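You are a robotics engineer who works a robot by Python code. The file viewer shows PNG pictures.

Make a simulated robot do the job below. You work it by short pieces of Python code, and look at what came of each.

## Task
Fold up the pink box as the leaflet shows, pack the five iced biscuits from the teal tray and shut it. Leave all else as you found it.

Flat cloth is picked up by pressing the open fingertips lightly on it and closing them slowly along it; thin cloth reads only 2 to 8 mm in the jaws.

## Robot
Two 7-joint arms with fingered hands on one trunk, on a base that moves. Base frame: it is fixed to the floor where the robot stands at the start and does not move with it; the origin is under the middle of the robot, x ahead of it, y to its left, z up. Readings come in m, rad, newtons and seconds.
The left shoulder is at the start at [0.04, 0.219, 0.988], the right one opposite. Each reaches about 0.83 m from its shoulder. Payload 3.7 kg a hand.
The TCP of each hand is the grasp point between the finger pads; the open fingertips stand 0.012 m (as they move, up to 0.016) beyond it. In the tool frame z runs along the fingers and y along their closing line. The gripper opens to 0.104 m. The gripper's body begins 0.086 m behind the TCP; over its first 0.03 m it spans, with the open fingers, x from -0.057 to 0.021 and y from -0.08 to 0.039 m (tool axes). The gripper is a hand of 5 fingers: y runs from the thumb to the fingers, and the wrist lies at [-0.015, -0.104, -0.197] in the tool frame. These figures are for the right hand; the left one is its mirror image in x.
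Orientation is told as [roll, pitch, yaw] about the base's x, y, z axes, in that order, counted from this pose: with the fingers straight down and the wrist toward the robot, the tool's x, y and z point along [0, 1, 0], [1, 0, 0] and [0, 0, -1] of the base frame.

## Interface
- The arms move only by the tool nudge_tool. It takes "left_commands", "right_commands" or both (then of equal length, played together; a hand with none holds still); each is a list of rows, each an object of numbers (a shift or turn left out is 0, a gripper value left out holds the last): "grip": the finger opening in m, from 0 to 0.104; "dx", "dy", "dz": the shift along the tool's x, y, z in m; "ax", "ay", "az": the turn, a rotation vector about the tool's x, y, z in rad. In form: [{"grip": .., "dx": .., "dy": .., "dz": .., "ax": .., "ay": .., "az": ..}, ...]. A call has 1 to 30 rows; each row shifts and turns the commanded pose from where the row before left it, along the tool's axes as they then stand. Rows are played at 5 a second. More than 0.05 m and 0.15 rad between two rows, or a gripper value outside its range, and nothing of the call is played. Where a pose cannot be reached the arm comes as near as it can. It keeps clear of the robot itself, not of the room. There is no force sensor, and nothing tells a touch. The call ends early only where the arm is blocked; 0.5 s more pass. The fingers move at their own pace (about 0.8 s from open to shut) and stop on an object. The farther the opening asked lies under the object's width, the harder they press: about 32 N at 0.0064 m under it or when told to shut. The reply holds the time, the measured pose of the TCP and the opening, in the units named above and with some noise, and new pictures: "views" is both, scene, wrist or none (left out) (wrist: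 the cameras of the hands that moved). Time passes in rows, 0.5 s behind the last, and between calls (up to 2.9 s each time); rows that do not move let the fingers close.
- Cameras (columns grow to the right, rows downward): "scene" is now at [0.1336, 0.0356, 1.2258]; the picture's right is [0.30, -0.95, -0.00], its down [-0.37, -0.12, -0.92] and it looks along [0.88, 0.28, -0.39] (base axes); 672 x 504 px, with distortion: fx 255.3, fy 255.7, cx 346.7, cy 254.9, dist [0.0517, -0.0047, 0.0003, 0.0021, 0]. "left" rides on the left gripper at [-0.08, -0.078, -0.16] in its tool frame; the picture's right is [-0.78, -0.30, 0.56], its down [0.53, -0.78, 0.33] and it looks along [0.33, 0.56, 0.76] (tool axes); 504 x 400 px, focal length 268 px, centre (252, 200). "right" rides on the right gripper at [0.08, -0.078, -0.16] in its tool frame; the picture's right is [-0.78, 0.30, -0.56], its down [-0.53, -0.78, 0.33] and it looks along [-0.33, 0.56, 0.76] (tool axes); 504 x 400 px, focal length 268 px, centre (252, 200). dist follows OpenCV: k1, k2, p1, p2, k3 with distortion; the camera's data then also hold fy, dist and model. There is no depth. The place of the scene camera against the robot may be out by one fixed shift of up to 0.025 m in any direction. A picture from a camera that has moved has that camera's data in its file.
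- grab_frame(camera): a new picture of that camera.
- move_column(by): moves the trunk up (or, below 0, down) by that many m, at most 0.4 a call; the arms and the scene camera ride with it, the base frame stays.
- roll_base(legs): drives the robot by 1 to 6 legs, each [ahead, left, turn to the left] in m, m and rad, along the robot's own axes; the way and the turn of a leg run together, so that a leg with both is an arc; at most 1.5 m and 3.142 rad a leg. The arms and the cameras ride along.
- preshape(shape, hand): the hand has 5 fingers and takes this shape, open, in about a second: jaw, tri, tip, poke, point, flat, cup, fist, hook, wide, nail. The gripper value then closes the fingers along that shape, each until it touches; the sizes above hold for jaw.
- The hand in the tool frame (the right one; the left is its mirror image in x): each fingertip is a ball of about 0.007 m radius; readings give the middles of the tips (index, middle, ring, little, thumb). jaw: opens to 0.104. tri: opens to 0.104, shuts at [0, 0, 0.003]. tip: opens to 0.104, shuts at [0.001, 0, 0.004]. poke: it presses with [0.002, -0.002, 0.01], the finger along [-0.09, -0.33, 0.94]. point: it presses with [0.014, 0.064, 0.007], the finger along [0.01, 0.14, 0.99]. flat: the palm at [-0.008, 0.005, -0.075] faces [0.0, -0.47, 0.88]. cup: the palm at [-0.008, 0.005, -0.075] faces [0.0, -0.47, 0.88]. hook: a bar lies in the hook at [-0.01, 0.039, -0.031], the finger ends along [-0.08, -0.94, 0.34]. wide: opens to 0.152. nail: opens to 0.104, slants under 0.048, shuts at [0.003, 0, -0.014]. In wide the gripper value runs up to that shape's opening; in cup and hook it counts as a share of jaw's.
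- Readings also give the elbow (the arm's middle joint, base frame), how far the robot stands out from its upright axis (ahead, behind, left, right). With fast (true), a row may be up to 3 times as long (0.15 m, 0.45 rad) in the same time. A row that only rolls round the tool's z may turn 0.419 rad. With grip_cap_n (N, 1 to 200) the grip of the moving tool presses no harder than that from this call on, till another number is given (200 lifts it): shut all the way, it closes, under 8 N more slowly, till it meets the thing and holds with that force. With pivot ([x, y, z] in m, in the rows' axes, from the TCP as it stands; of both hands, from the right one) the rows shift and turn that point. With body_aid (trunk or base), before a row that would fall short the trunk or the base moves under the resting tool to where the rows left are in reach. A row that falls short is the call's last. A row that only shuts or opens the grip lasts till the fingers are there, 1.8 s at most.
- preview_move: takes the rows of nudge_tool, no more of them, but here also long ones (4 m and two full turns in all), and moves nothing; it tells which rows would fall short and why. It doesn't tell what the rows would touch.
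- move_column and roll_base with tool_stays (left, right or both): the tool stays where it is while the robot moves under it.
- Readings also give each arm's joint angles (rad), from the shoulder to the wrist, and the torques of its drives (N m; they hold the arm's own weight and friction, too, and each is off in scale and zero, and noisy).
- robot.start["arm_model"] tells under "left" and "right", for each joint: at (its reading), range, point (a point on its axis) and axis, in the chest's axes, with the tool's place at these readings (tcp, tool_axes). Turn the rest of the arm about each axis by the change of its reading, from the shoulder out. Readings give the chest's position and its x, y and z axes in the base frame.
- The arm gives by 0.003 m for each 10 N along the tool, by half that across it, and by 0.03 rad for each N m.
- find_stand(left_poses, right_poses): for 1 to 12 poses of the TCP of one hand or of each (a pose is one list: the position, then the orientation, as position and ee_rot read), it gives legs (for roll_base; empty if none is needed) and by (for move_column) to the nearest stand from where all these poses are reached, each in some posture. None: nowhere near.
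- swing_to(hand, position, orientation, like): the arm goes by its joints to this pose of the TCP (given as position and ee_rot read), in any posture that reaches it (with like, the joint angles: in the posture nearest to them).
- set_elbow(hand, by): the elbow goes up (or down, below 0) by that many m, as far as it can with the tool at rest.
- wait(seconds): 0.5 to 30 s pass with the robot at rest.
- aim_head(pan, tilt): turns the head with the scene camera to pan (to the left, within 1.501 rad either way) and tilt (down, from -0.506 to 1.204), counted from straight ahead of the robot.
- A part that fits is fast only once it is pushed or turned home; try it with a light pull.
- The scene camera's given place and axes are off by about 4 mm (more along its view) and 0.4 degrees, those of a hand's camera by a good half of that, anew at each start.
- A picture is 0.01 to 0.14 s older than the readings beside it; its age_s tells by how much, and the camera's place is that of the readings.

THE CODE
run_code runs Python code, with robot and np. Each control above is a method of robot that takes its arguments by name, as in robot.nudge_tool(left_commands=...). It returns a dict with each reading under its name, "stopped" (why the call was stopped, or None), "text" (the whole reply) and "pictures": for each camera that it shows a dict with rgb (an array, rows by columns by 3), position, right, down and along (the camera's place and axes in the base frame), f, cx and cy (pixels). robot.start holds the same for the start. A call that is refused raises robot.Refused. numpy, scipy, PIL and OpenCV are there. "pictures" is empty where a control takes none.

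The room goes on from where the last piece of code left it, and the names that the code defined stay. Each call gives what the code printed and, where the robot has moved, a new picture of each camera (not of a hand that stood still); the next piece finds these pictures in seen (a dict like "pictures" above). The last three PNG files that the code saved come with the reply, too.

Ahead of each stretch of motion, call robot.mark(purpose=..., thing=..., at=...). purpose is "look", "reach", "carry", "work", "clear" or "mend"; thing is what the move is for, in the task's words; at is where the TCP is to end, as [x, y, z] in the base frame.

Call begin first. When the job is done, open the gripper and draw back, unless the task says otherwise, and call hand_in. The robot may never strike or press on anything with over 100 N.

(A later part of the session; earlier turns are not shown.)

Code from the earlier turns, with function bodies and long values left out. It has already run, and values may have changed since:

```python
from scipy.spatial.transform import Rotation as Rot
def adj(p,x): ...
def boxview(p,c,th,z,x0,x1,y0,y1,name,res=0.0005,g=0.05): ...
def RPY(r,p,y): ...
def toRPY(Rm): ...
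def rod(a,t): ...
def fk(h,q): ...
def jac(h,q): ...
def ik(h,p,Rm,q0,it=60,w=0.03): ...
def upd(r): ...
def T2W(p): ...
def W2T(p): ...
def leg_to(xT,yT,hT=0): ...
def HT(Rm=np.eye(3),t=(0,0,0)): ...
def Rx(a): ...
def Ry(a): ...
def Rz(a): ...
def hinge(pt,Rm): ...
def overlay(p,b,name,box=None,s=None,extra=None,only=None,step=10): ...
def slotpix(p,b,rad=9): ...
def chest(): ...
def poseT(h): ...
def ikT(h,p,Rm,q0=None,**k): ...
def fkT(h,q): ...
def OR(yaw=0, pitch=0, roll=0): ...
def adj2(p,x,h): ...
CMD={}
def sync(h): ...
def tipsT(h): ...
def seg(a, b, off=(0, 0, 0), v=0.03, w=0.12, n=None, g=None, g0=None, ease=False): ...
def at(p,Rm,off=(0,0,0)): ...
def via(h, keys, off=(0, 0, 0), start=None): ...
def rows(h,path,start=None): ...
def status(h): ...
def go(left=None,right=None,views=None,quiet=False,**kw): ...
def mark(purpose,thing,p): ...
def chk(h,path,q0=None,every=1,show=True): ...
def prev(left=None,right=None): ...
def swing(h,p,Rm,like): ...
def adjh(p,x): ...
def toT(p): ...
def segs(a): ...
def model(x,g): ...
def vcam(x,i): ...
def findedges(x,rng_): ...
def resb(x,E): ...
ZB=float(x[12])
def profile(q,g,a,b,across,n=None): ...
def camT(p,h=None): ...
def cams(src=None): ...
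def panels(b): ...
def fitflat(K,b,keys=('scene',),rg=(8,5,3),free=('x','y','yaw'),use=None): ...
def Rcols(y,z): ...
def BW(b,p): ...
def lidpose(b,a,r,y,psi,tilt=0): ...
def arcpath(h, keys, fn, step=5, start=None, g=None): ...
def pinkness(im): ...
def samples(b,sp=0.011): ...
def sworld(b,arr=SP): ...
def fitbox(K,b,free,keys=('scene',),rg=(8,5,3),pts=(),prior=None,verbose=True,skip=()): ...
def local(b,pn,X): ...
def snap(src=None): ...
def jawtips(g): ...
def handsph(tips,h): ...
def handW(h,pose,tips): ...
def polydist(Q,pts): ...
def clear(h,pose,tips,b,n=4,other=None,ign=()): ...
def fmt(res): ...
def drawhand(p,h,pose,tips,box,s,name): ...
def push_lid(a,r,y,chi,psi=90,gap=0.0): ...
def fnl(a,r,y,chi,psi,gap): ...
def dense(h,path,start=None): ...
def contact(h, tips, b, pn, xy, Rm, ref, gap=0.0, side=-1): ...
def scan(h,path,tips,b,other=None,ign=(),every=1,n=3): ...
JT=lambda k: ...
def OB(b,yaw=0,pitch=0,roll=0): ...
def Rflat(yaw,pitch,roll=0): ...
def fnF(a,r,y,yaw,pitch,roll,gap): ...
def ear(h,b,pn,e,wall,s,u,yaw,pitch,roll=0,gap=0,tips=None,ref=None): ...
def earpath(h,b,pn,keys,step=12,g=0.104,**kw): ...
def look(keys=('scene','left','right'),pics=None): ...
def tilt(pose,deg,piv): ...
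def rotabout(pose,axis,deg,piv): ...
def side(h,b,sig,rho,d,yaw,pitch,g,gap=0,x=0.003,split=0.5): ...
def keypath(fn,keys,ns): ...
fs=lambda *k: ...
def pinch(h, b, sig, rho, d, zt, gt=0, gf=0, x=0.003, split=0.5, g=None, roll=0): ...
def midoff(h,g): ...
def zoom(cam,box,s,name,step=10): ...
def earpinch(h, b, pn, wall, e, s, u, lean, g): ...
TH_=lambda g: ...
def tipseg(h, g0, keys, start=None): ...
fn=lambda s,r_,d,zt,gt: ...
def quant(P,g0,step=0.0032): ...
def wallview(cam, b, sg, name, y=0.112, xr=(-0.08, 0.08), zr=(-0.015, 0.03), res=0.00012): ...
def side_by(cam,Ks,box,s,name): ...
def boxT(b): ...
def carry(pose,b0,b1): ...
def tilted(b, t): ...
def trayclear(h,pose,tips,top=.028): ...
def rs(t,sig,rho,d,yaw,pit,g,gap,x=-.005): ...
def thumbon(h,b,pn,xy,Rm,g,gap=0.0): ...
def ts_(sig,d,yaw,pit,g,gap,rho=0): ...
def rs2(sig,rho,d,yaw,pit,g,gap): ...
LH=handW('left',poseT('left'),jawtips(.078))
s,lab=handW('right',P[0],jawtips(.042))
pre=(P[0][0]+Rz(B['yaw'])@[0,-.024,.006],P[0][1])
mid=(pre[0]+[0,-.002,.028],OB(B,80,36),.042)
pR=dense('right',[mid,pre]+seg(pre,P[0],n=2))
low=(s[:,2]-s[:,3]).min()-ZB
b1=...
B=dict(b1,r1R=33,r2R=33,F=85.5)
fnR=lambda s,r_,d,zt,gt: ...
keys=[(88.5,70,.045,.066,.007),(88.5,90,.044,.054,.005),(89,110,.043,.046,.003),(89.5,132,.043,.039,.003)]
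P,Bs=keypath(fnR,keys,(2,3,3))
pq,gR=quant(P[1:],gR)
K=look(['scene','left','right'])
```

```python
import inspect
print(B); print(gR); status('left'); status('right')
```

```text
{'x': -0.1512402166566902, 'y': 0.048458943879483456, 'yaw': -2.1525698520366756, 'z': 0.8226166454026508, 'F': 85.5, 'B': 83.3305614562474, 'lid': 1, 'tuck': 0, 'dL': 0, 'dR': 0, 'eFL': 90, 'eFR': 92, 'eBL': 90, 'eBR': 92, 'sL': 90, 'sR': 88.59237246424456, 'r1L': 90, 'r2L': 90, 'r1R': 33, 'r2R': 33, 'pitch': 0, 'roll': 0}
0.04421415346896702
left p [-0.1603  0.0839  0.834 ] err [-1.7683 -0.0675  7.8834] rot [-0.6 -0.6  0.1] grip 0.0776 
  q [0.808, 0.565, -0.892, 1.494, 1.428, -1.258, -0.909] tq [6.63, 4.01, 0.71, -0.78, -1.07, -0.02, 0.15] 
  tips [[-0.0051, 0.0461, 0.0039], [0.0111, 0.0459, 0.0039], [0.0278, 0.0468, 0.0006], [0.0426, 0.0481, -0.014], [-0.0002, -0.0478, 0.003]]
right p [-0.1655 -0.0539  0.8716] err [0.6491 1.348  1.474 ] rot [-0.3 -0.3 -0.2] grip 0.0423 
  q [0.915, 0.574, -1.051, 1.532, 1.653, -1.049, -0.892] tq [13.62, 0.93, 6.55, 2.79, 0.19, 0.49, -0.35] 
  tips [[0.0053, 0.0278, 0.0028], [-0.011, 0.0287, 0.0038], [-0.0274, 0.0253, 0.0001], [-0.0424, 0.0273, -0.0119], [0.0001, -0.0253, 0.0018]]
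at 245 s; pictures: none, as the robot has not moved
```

```python
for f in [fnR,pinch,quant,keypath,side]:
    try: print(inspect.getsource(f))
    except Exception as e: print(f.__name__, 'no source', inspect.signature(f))
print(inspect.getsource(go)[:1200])
K=look()
overlay(K['scene'],B,'a.png');overlay(K['left'],B,'b.png');overlay(K['right'],B,'c.png')
```

```text
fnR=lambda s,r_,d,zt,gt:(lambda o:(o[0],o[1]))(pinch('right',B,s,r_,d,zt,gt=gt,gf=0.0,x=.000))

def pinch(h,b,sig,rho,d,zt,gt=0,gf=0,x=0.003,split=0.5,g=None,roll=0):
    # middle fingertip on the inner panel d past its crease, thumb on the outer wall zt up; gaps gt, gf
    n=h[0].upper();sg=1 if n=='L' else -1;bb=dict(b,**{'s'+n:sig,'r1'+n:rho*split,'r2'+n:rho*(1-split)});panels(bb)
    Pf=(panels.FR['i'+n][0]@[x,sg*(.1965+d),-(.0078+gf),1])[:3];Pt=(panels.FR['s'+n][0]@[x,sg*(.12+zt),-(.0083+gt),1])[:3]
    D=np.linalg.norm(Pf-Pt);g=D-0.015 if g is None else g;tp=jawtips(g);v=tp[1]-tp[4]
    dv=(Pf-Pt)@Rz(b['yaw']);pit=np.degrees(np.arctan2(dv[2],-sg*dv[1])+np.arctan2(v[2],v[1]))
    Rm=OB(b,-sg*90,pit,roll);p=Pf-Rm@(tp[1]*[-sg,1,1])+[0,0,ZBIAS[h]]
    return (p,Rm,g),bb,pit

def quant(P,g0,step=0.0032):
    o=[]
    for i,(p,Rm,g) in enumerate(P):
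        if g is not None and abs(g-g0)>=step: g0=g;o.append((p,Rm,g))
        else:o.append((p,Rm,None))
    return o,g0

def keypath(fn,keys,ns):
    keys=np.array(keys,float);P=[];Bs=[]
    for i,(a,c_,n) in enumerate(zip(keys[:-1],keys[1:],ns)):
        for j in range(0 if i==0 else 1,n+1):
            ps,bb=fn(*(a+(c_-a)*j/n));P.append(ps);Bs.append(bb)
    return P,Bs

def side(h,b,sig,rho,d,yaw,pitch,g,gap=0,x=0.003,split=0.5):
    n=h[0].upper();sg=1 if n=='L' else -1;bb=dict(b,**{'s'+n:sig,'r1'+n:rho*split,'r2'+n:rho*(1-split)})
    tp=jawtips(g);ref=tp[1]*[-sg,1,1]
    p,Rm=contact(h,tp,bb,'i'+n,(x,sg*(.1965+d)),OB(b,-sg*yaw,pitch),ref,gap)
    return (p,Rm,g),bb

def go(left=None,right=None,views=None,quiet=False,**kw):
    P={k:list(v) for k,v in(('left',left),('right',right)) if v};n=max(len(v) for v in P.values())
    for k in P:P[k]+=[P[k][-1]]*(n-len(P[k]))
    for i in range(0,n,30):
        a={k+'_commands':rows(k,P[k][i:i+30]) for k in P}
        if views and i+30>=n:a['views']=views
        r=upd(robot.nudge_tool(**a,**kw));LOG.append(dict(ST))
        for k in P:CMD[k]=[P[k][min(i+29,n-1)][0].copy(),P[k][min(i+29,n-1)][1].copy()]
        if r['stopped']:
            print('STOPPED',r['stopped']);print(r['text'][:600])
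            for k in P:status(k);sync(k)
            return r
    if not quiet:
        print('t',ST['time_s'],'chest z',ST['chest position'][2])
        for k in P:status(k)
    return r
at 245 s; pictures: a.png, b.png, c.png
```

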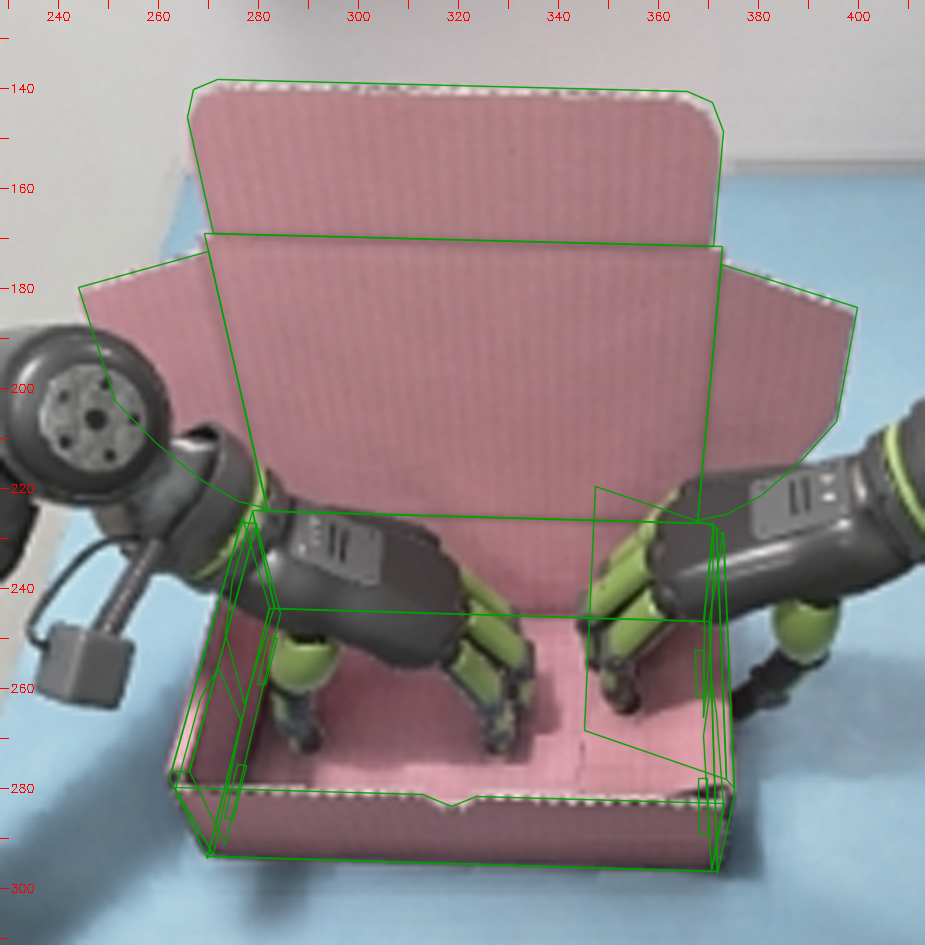

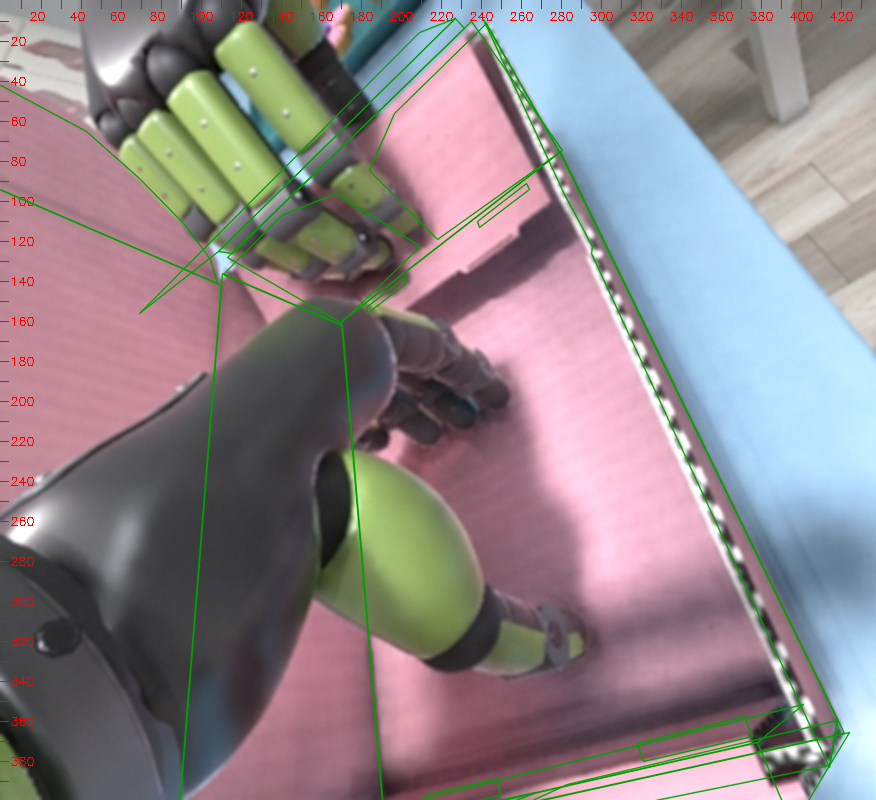

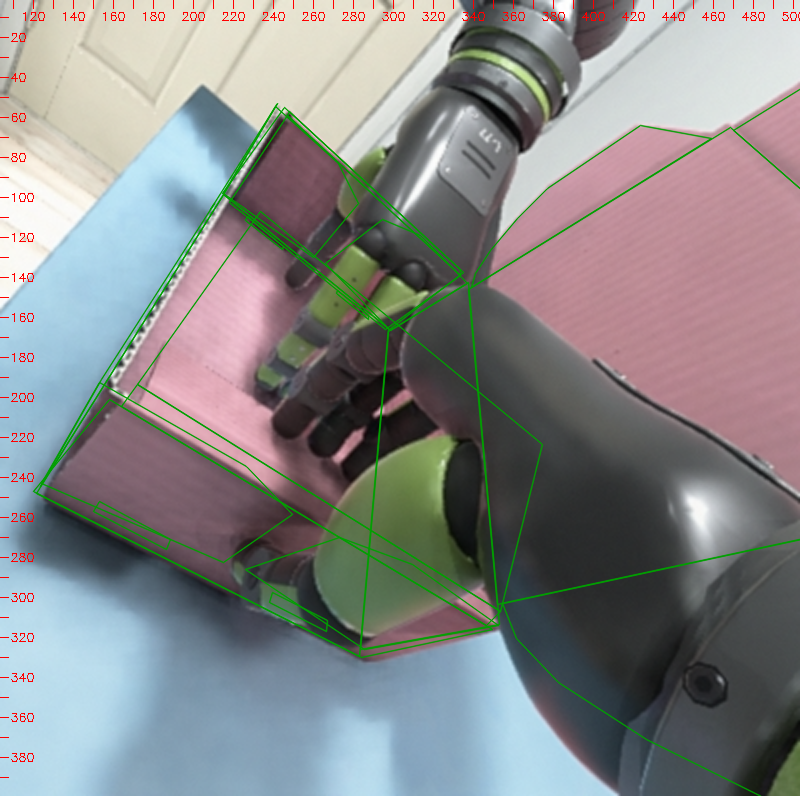

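```python
B.update(r1R=64,r2R=64)
B2=fitbox(K,B,['x','y','yaw','F','B','lid'],keys=('scene','left','right'))
o=panels(B)
for k in ['eBR','eFR','iR','sR']:
    print(k,((o[k]-np.array([B['x'],B['y'],B['z']]))@Rz(B['yaw'])).round(4).tolist())
print(list(o.keys()))
zoom('left',(60,0,320,200),4,'a.png');zoom('right',(100,150,400,360),4,'b.png');zoom('scene',(320,205,410,305),10,'c.png')
```

```text
fit {'x': (-0.1509, 0.0001), 'y': (0.0488, 0.0002), 'yaw': (-2.2, 0.1), 'F': (86.9, 0.4), 'B': (80.7, 0.7), 'lid': (6.1, 1.0)} {'scene': 132, 'left': 85, 'right': 108} 0.68
eBR [[0.0766, -0.117, 0.0021], [0.0047, -0.1145, 0.0105], [0.0104, -0.1145, 0.0597], [0.0361, -0.1153, 0.0687], [0.0842, -0.117, 0.0666]]
eFR [[-0.0766, -0.117, 0.0021], [-0.0043, -0.1145, 0.0078], [-0.0082, -0.1145, 0.0571], [-0.0336, -0.1153, 0.0672], [-0.0817, -0.117, 0.0669]]
iR [[-0.074, -0.115, 0.0724], [0.074, -0.115, 0.0724], [0.071, -0.0615, 0.0327], [-0.071, -0.0615, 0.0327]]
sR [[-0.0775, -0.12, 0.0], [0.0775, -0.12, 0.0], [0.0775, -0.1217, 0.069], [-0.0775, -0.1217, 0.069]]
['base', 'F', 'B', 'lid', 'tuck', 'eFL', 'eBL', 'dL', 'sL', 'rL', 'iL', 'slotL-1', 'slotL1', 'eFR', 'eBR', 'dR', 'sR', 'rR', 'iR', 'slotR-1', 'slotR1']
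at 245 s; pictures: a.png, b.png, c.png
```

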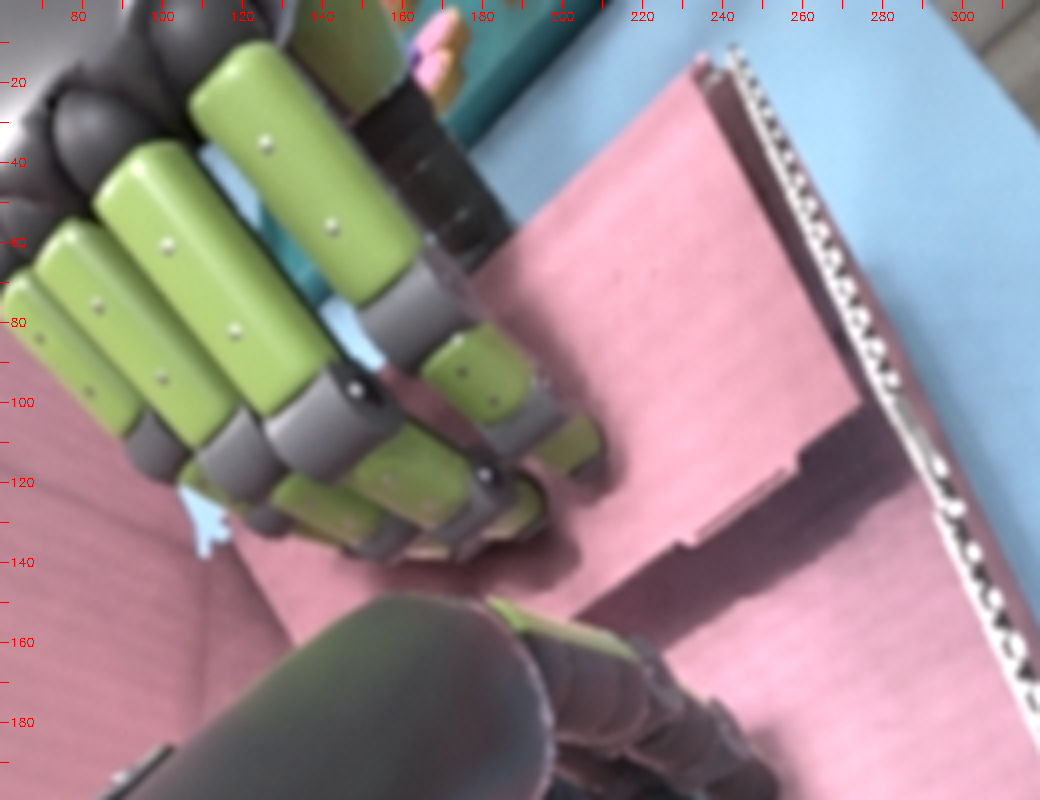

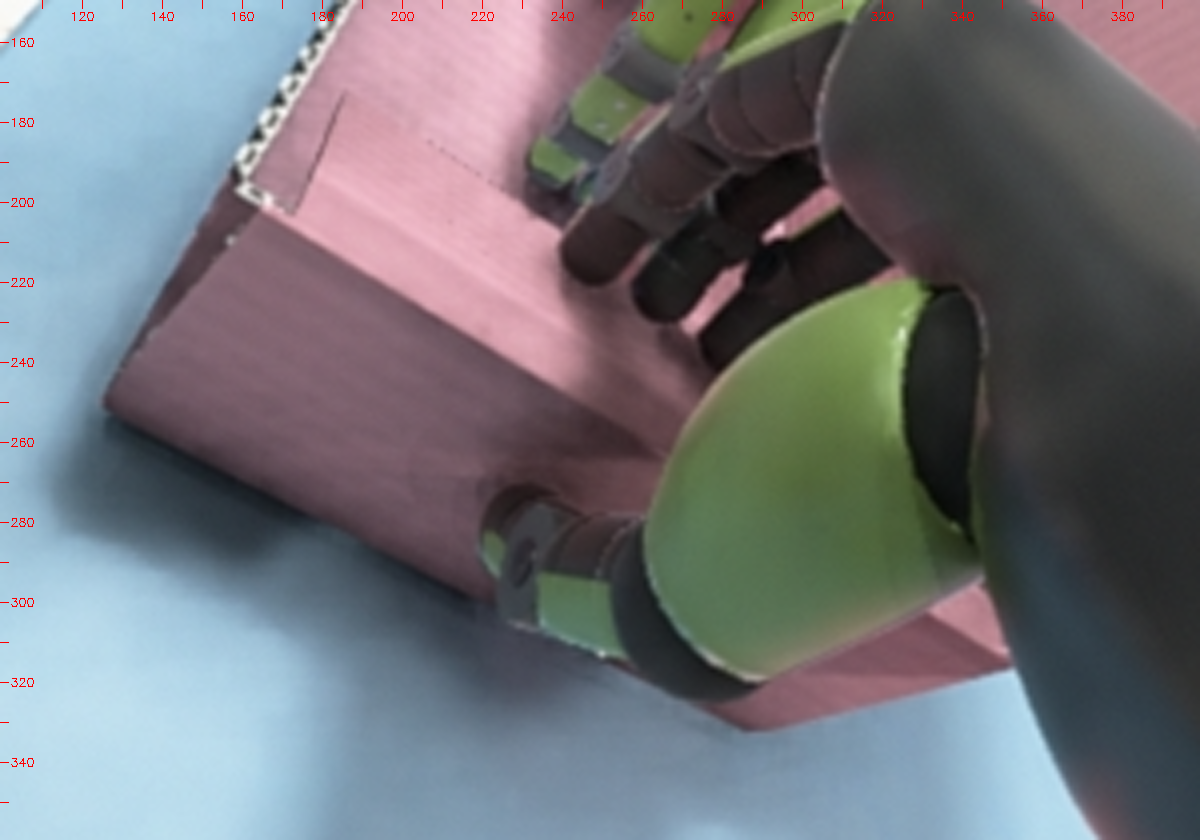

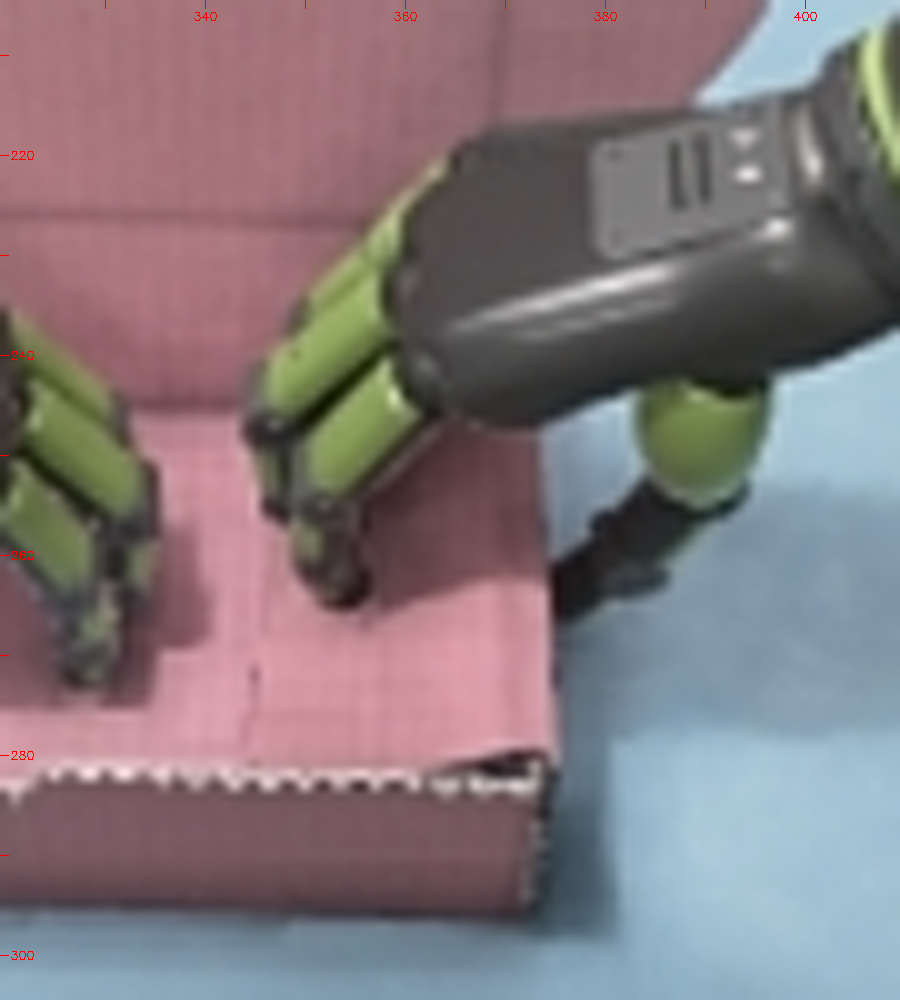

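```python
B.update(x=-0.1510,y=0.0487,yaw=-2.2)
ps,bb=fnR(90,130,.042,.04,.002);print(ps[0],ps[2],CMD['right'][0])
P,Bs=keypath(fnR,[(90,132,.042,.04,.002),(90,150,.044,.033,.002)],[4])
for p in P: print(p[0].round(4),round(p[2],4))
Pq,g=quant(P,gR)
print([k[2] for k in Pq])
scan('right',P,lambda k:jawtips(k[2]),Bs,other=handW('left',poseT('left'),jawtips(.078)),n=5)
```

```text
[-0.166  -0.0542  0.8715] 0.04041771979354516 [-0.1661 -0.0553  0.8701]
[-0.166  -0.0545  0.8708] 0.0395
[-0.166  -0.0551  0.8683] 0.0378
[-0.166  -0.0559  0.8657] 0.0359
[-0.1661 -0.0568  0.8633] 0.0338
[-0.1661 -0.0578  0.8609] 0.0314
[np.float64(0.03946157808413445), None, np.float64(0.035908346313572814), None, np.float64(0.03144993217058004)]
0 tip1/iR -1  tip0/iR -0  tip4/sR 1  tip2/iR 2  thumb/sR 6
1 tip1/iR -1  tip0/iR -1  tip4/sR 1  tip2/iR 2  thumb/sR 6
2 tip1/iR -1  tip0/iR -1  tip4/sR 1  tip2/iR 2  thumb/sR 6
3 tip1/iR -1  tip0/iR -1  tip4/sR 1  tip2/iR 2  thumb/sR 6
4 tip1/iR -1  tip0/iR -1  tip4/sR 1  tip2/iR 2  thumb/sR 6
at 245 s; pictures: none, as the robot has not moved
```

```python
mark('work','pink box: roll the right inner wall down over the ears',P[-1][0])
r=go(right=Pq,grip_cap_n=12);gR=g
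K=look();B.update(r1R=75,r2R=75,sR=90)
overlay(K['left'],B,'a.png',box=(60,0,320,200),s=4,only=['iR','sR','rR','slotR1','slotR-1','F','B']);zoom('right',(100,150,400,360),4,'b.png');zoom('scene',(320,205,410,305),10,'c.png')
```

```text
t 246.4 chest z 1.1884
right p [-0.1667 -0.0577  0.8623] err [-0.6256  0.1617  1.4328] rot [ 0.   0.1 -0.3] grip 0.0329 
  q [0.955, 0.553, -1.101, 1.529, 1.573, -1.087, -0.81] tq [13.64, -0.73, 6.38, 2.95, 0.51, 0.69, -0.4] 
  tips [[0.0067, 0.0228, 0.0033], [-0.0112, 0.0234, 0.0036], [-0.0276, 0.0254, -0.0004], [-0.0422, 0.0225, -0.0119], [-0.0005, -0.0214, 0.0016]]
at 247 s; pictures: scene, right, a.png, b.png, c.png
```

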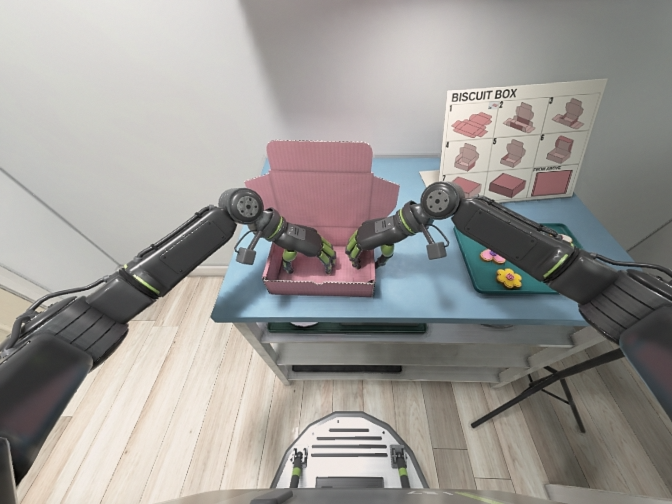

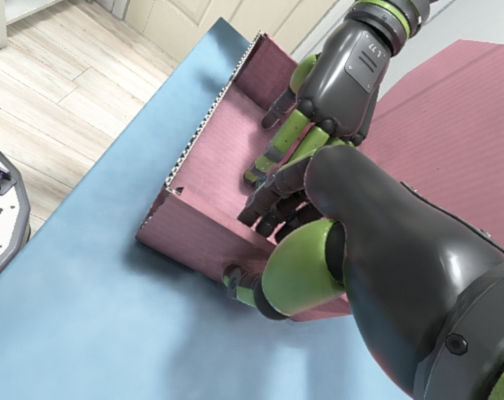

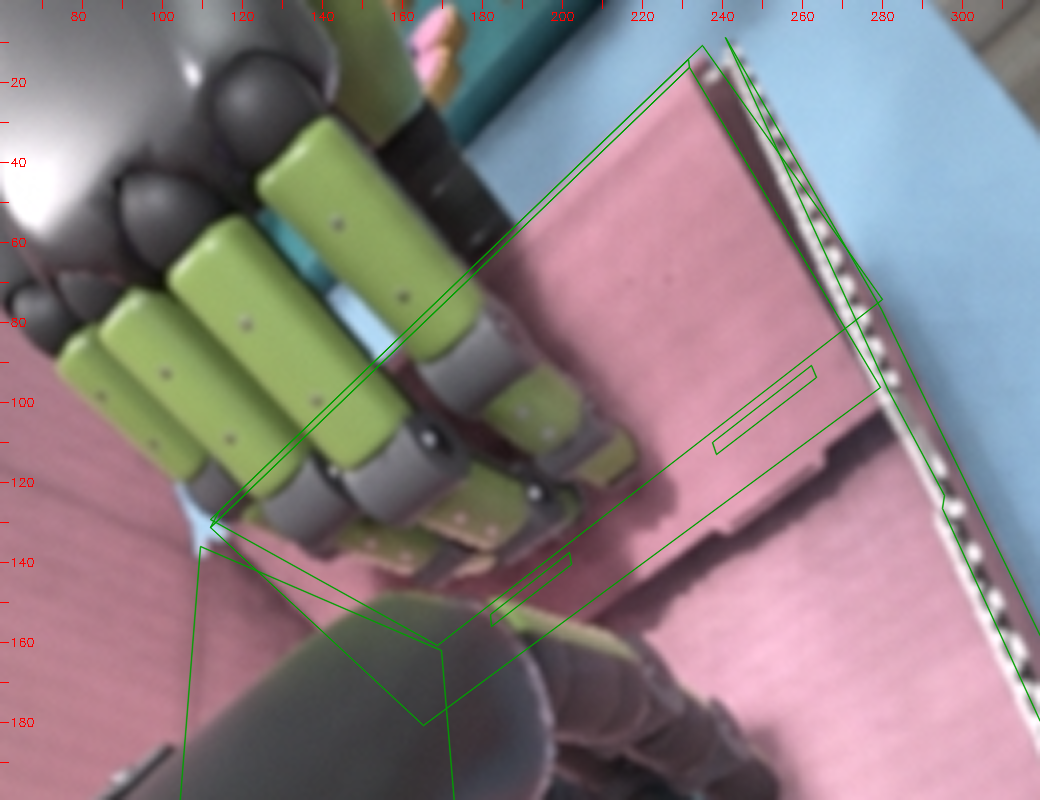

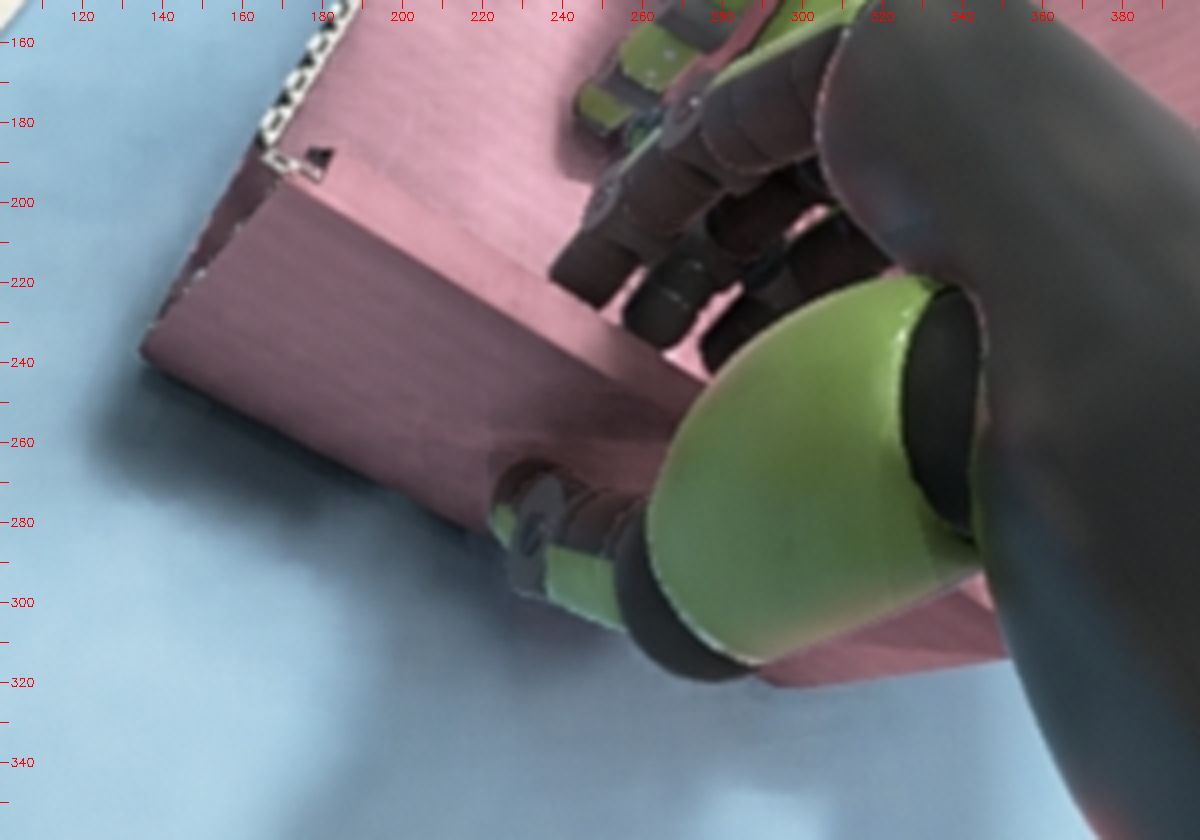

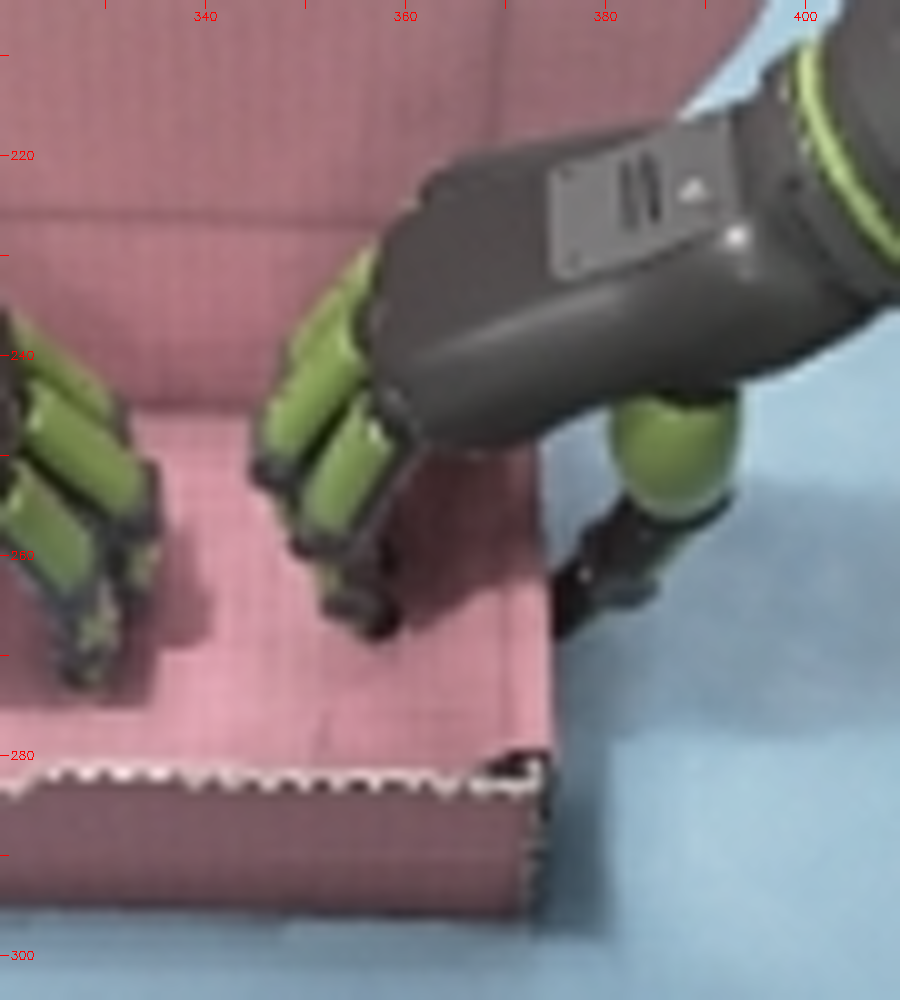

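```python
P,Bs=keypath(fnR,[(90,150,.044,.033,.002),(90,168,.046,.028,.002)],[4])
Pq,g=quant(P[1:],gR)
print([(p[0].round(4),p[2]) for p in Pq])
mark('work','pink box: roll the right inner wall down over the ears',P[-1][0])
r=go(right=Pq,grip_cap_n=12);gR=g;status('left')
K=look();B.update(r1R=83,r2R=83,sR=90)
overlay(K['left'],B,'a.png',box=(60,0,320,200),s=4,only=['iR','sR','rR','slotR1','slotR-1','F','B']);zoom('right',(100,150,400,360),4,'b.png');zoom('scene',(320,205,410,305),10,'c.png')
```

```text
[(array([-0.1661, -0.059 ,  0.8588]), None), (array([-0.1662, -0.0602,  0.8568]), np.float64(0.026088053104578887)), (array([-0.1662, -0.0616,  0.855 ]), None), (array([-0.1663, -0.0631,  0.8532]), np.float64(0.019988509275770942))]
t 248.2 chest z 1.1884
right p [-0.1655 -0.0637  0.8556] err [ 0.7568 -0.6323  2.3795] rot [-0.3  0.  -0.2] grip 0.0245 
  q [1.007, 0.525, -1.159, 1.522, 1.489, -1.148, -0.728] tq [12.78, -0.58, 6.31, 2.84, 0.3, 0.68, -0.35] 
  tips [[0.0069, 0.0166, 0.0027], [-0.011, 0.0177, 0.0029], [-0.0271, 0.0219, 0.0008], [-0.0429, 0.0177, -0.0123], [0.0004, -0.0149, 0.0024]]
left p [-0.1601  0.0839  0.8342] err [-1.5741 -0.1155  8.0834] rot [-0.7 -0.7  0.1] grip 0.0794 
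  q [0.808, 0.565, -0.89, 1.494, 1.428, -1.257, -0.909] tq [5.68, 4.01, 0.76, -0.97, -0.91, -0.07, 0.19] 
  tips [[-0.0051, 0.0461, 0.0039], [0.0111, 0.0458, 0.0041], [0.0278, 0.0468, 0.0006], [0.0426, 0.0481, -0.014], [-0.0002, -0.0478, 0.003]]
at 248 s; pictures: scene, right, left, a.png, b.png, c.png
```

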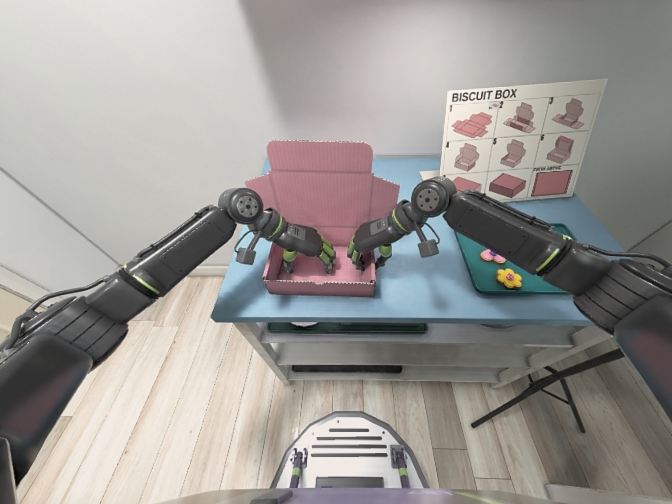

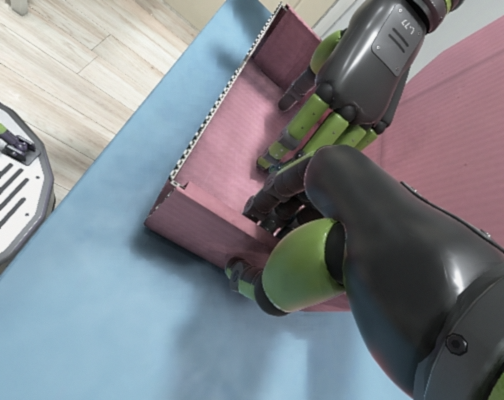

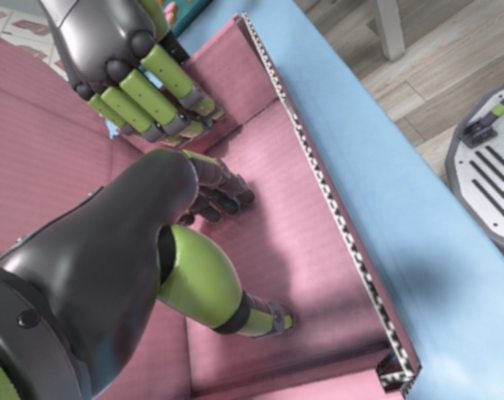

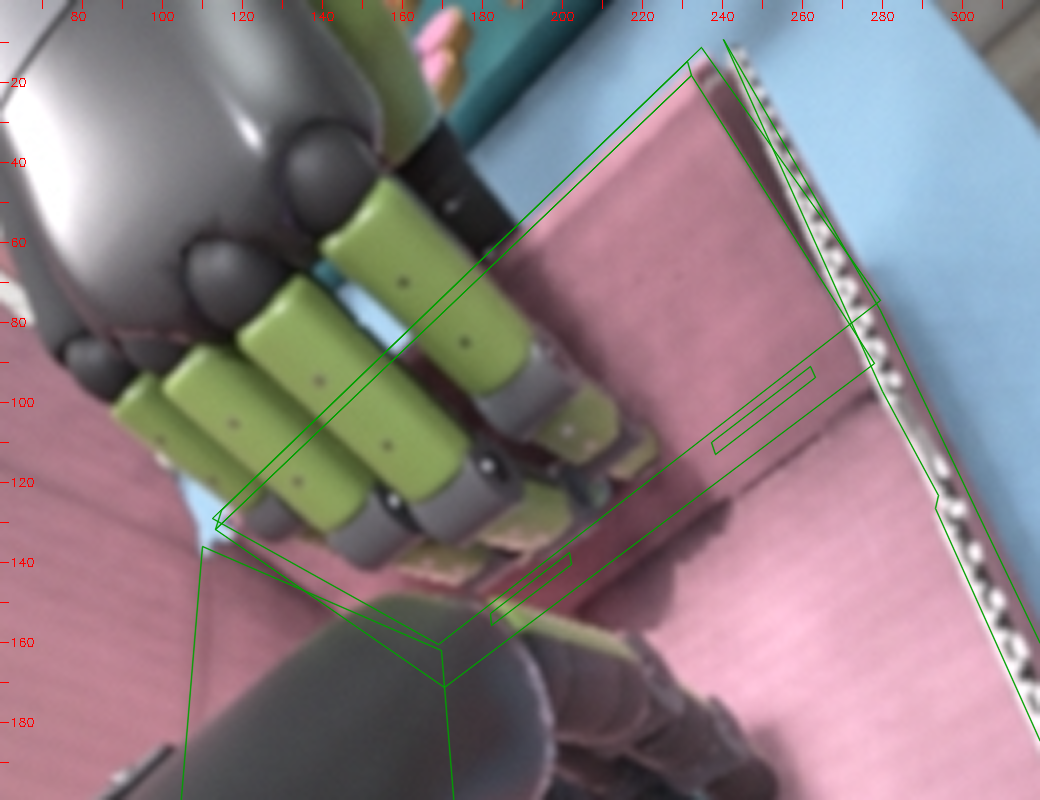

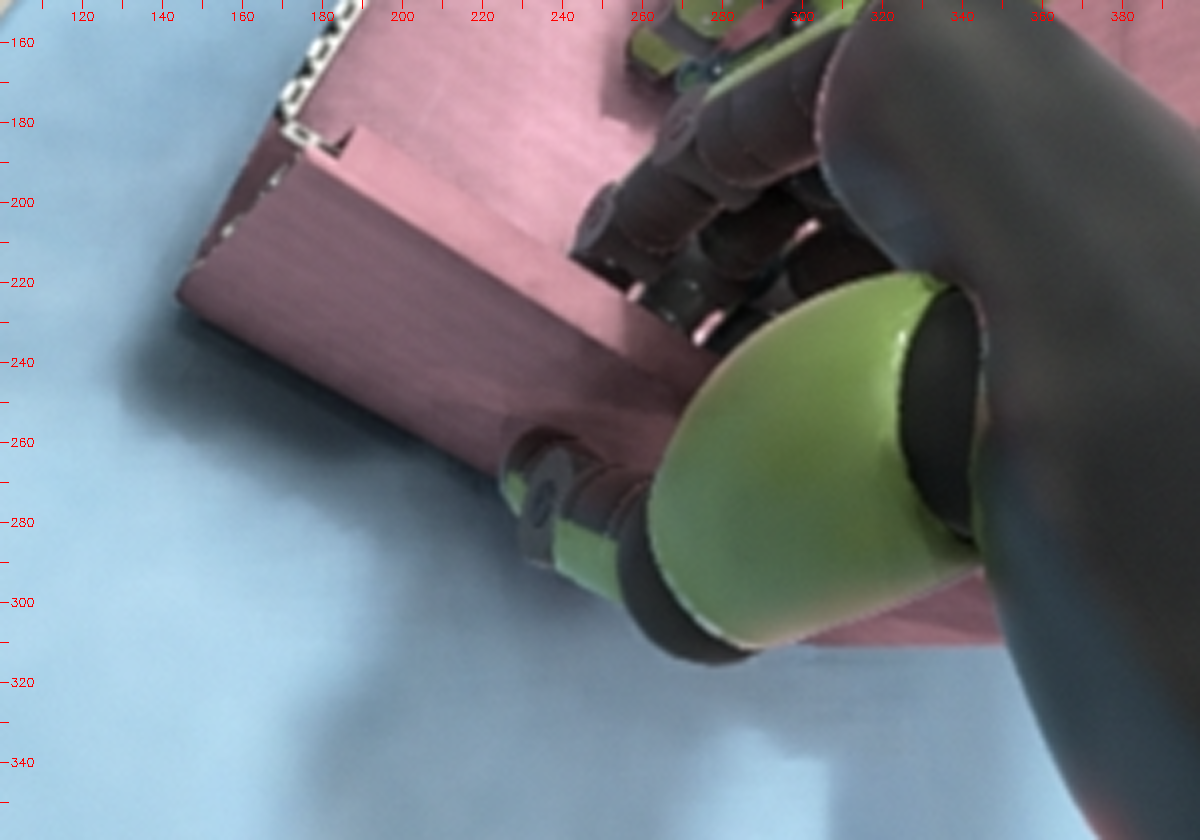

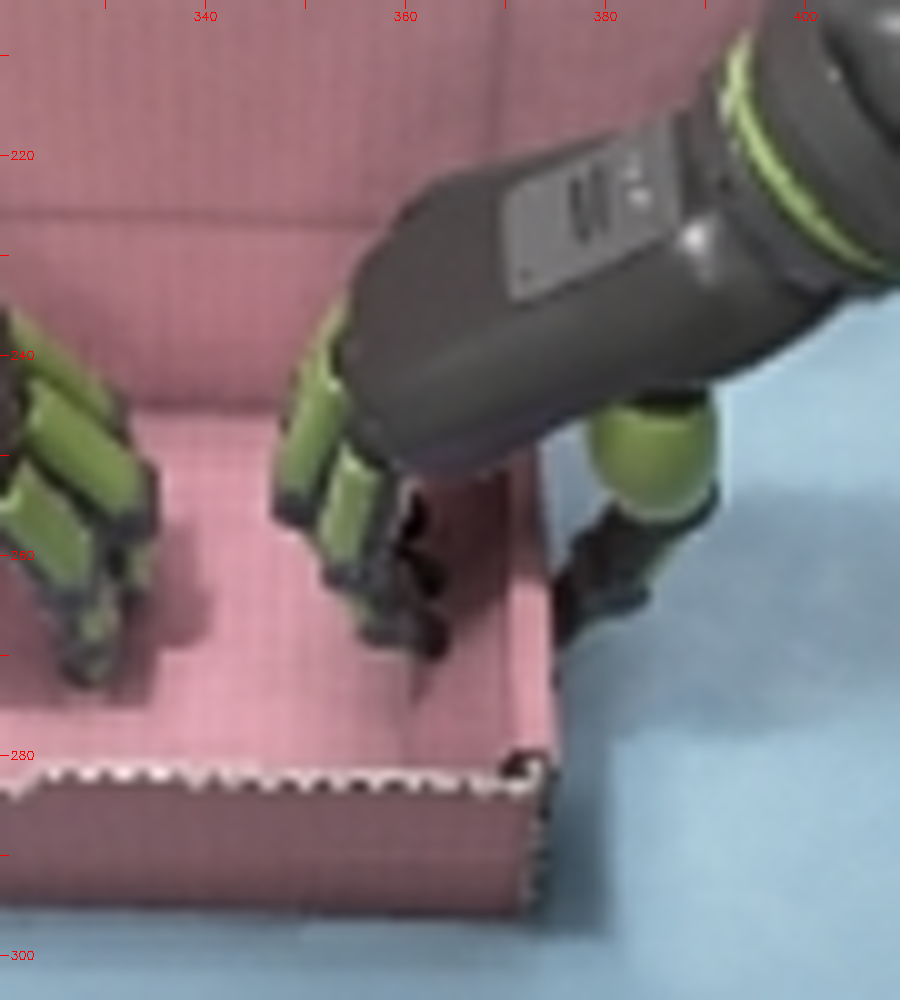

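```python
def inbox(p,b=None):
    b=b or B;return (np.array(p)-np.array([b['x'],b['y'],b['z']]))@Rz(b['yaw'])
print(inbox(CMD['right'][0]),pinch('right',B,90,168,.046,.028,.002,x=0)[2])
tgt=(BW(B,(-0.010,-0.115,0.029)),OB(B,90,8))
P=[(CMD['right'][0]+(tgt[0]-CMD['right'][0])*t,Rot.from_rotvec(Rot.from_matrix(tgt[1]@CMD['right'][1].T).as_rotvec()*t).as_matrix()@CMD['right'][1],g_) for t,g_ in((.33,.014),(.66,.008),(1,0.0),(1,None),(1,None),(1,None))]
mark('work','pink box: press the right inner wall out against the ears',tgt[0])
r=go(right=P,grip_cap_n=12);gR=0
K=look();B.update(r1R=90,r2R=90,sR=90)
overlay(K['left'],B,'a.png',box=(60,0,320,200),s=4,only=['iR','sR','rR','slotR1','slotR-1','F','B']);wallview('left',B,-1,'b.png');zoom('scene',(320,205,410,305),10,'c.png')
```

```text
[-0.011  -0.1123  0.0306] -0.6516271474674108
t 249.9 chest z 1.1883
right p [-0.165  -0.0657  0.8551] err [0.4001 0.1214 3.4834] rot [-0.5  0.  -0.1] grip 0.0223 
  q [0.925, 0.569, -1.08, 1.513, 1.599, -1.077, -0.866] tq [12.21, 0.59, 5.72, 2.24, -0.04, 0.84, -0.41] 
  tips [[0.0065, 0.0178, 0.004], [-0.011, 0.0177, 0.0029], [-0.0272, 0.0183, 0.0001], [-0.0432, 0.0171, -0.0118], [0.0, -0.0128, 0.0014]]
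at 250 s; pictures: scene, right, left, a.png, b.png, c.png
```

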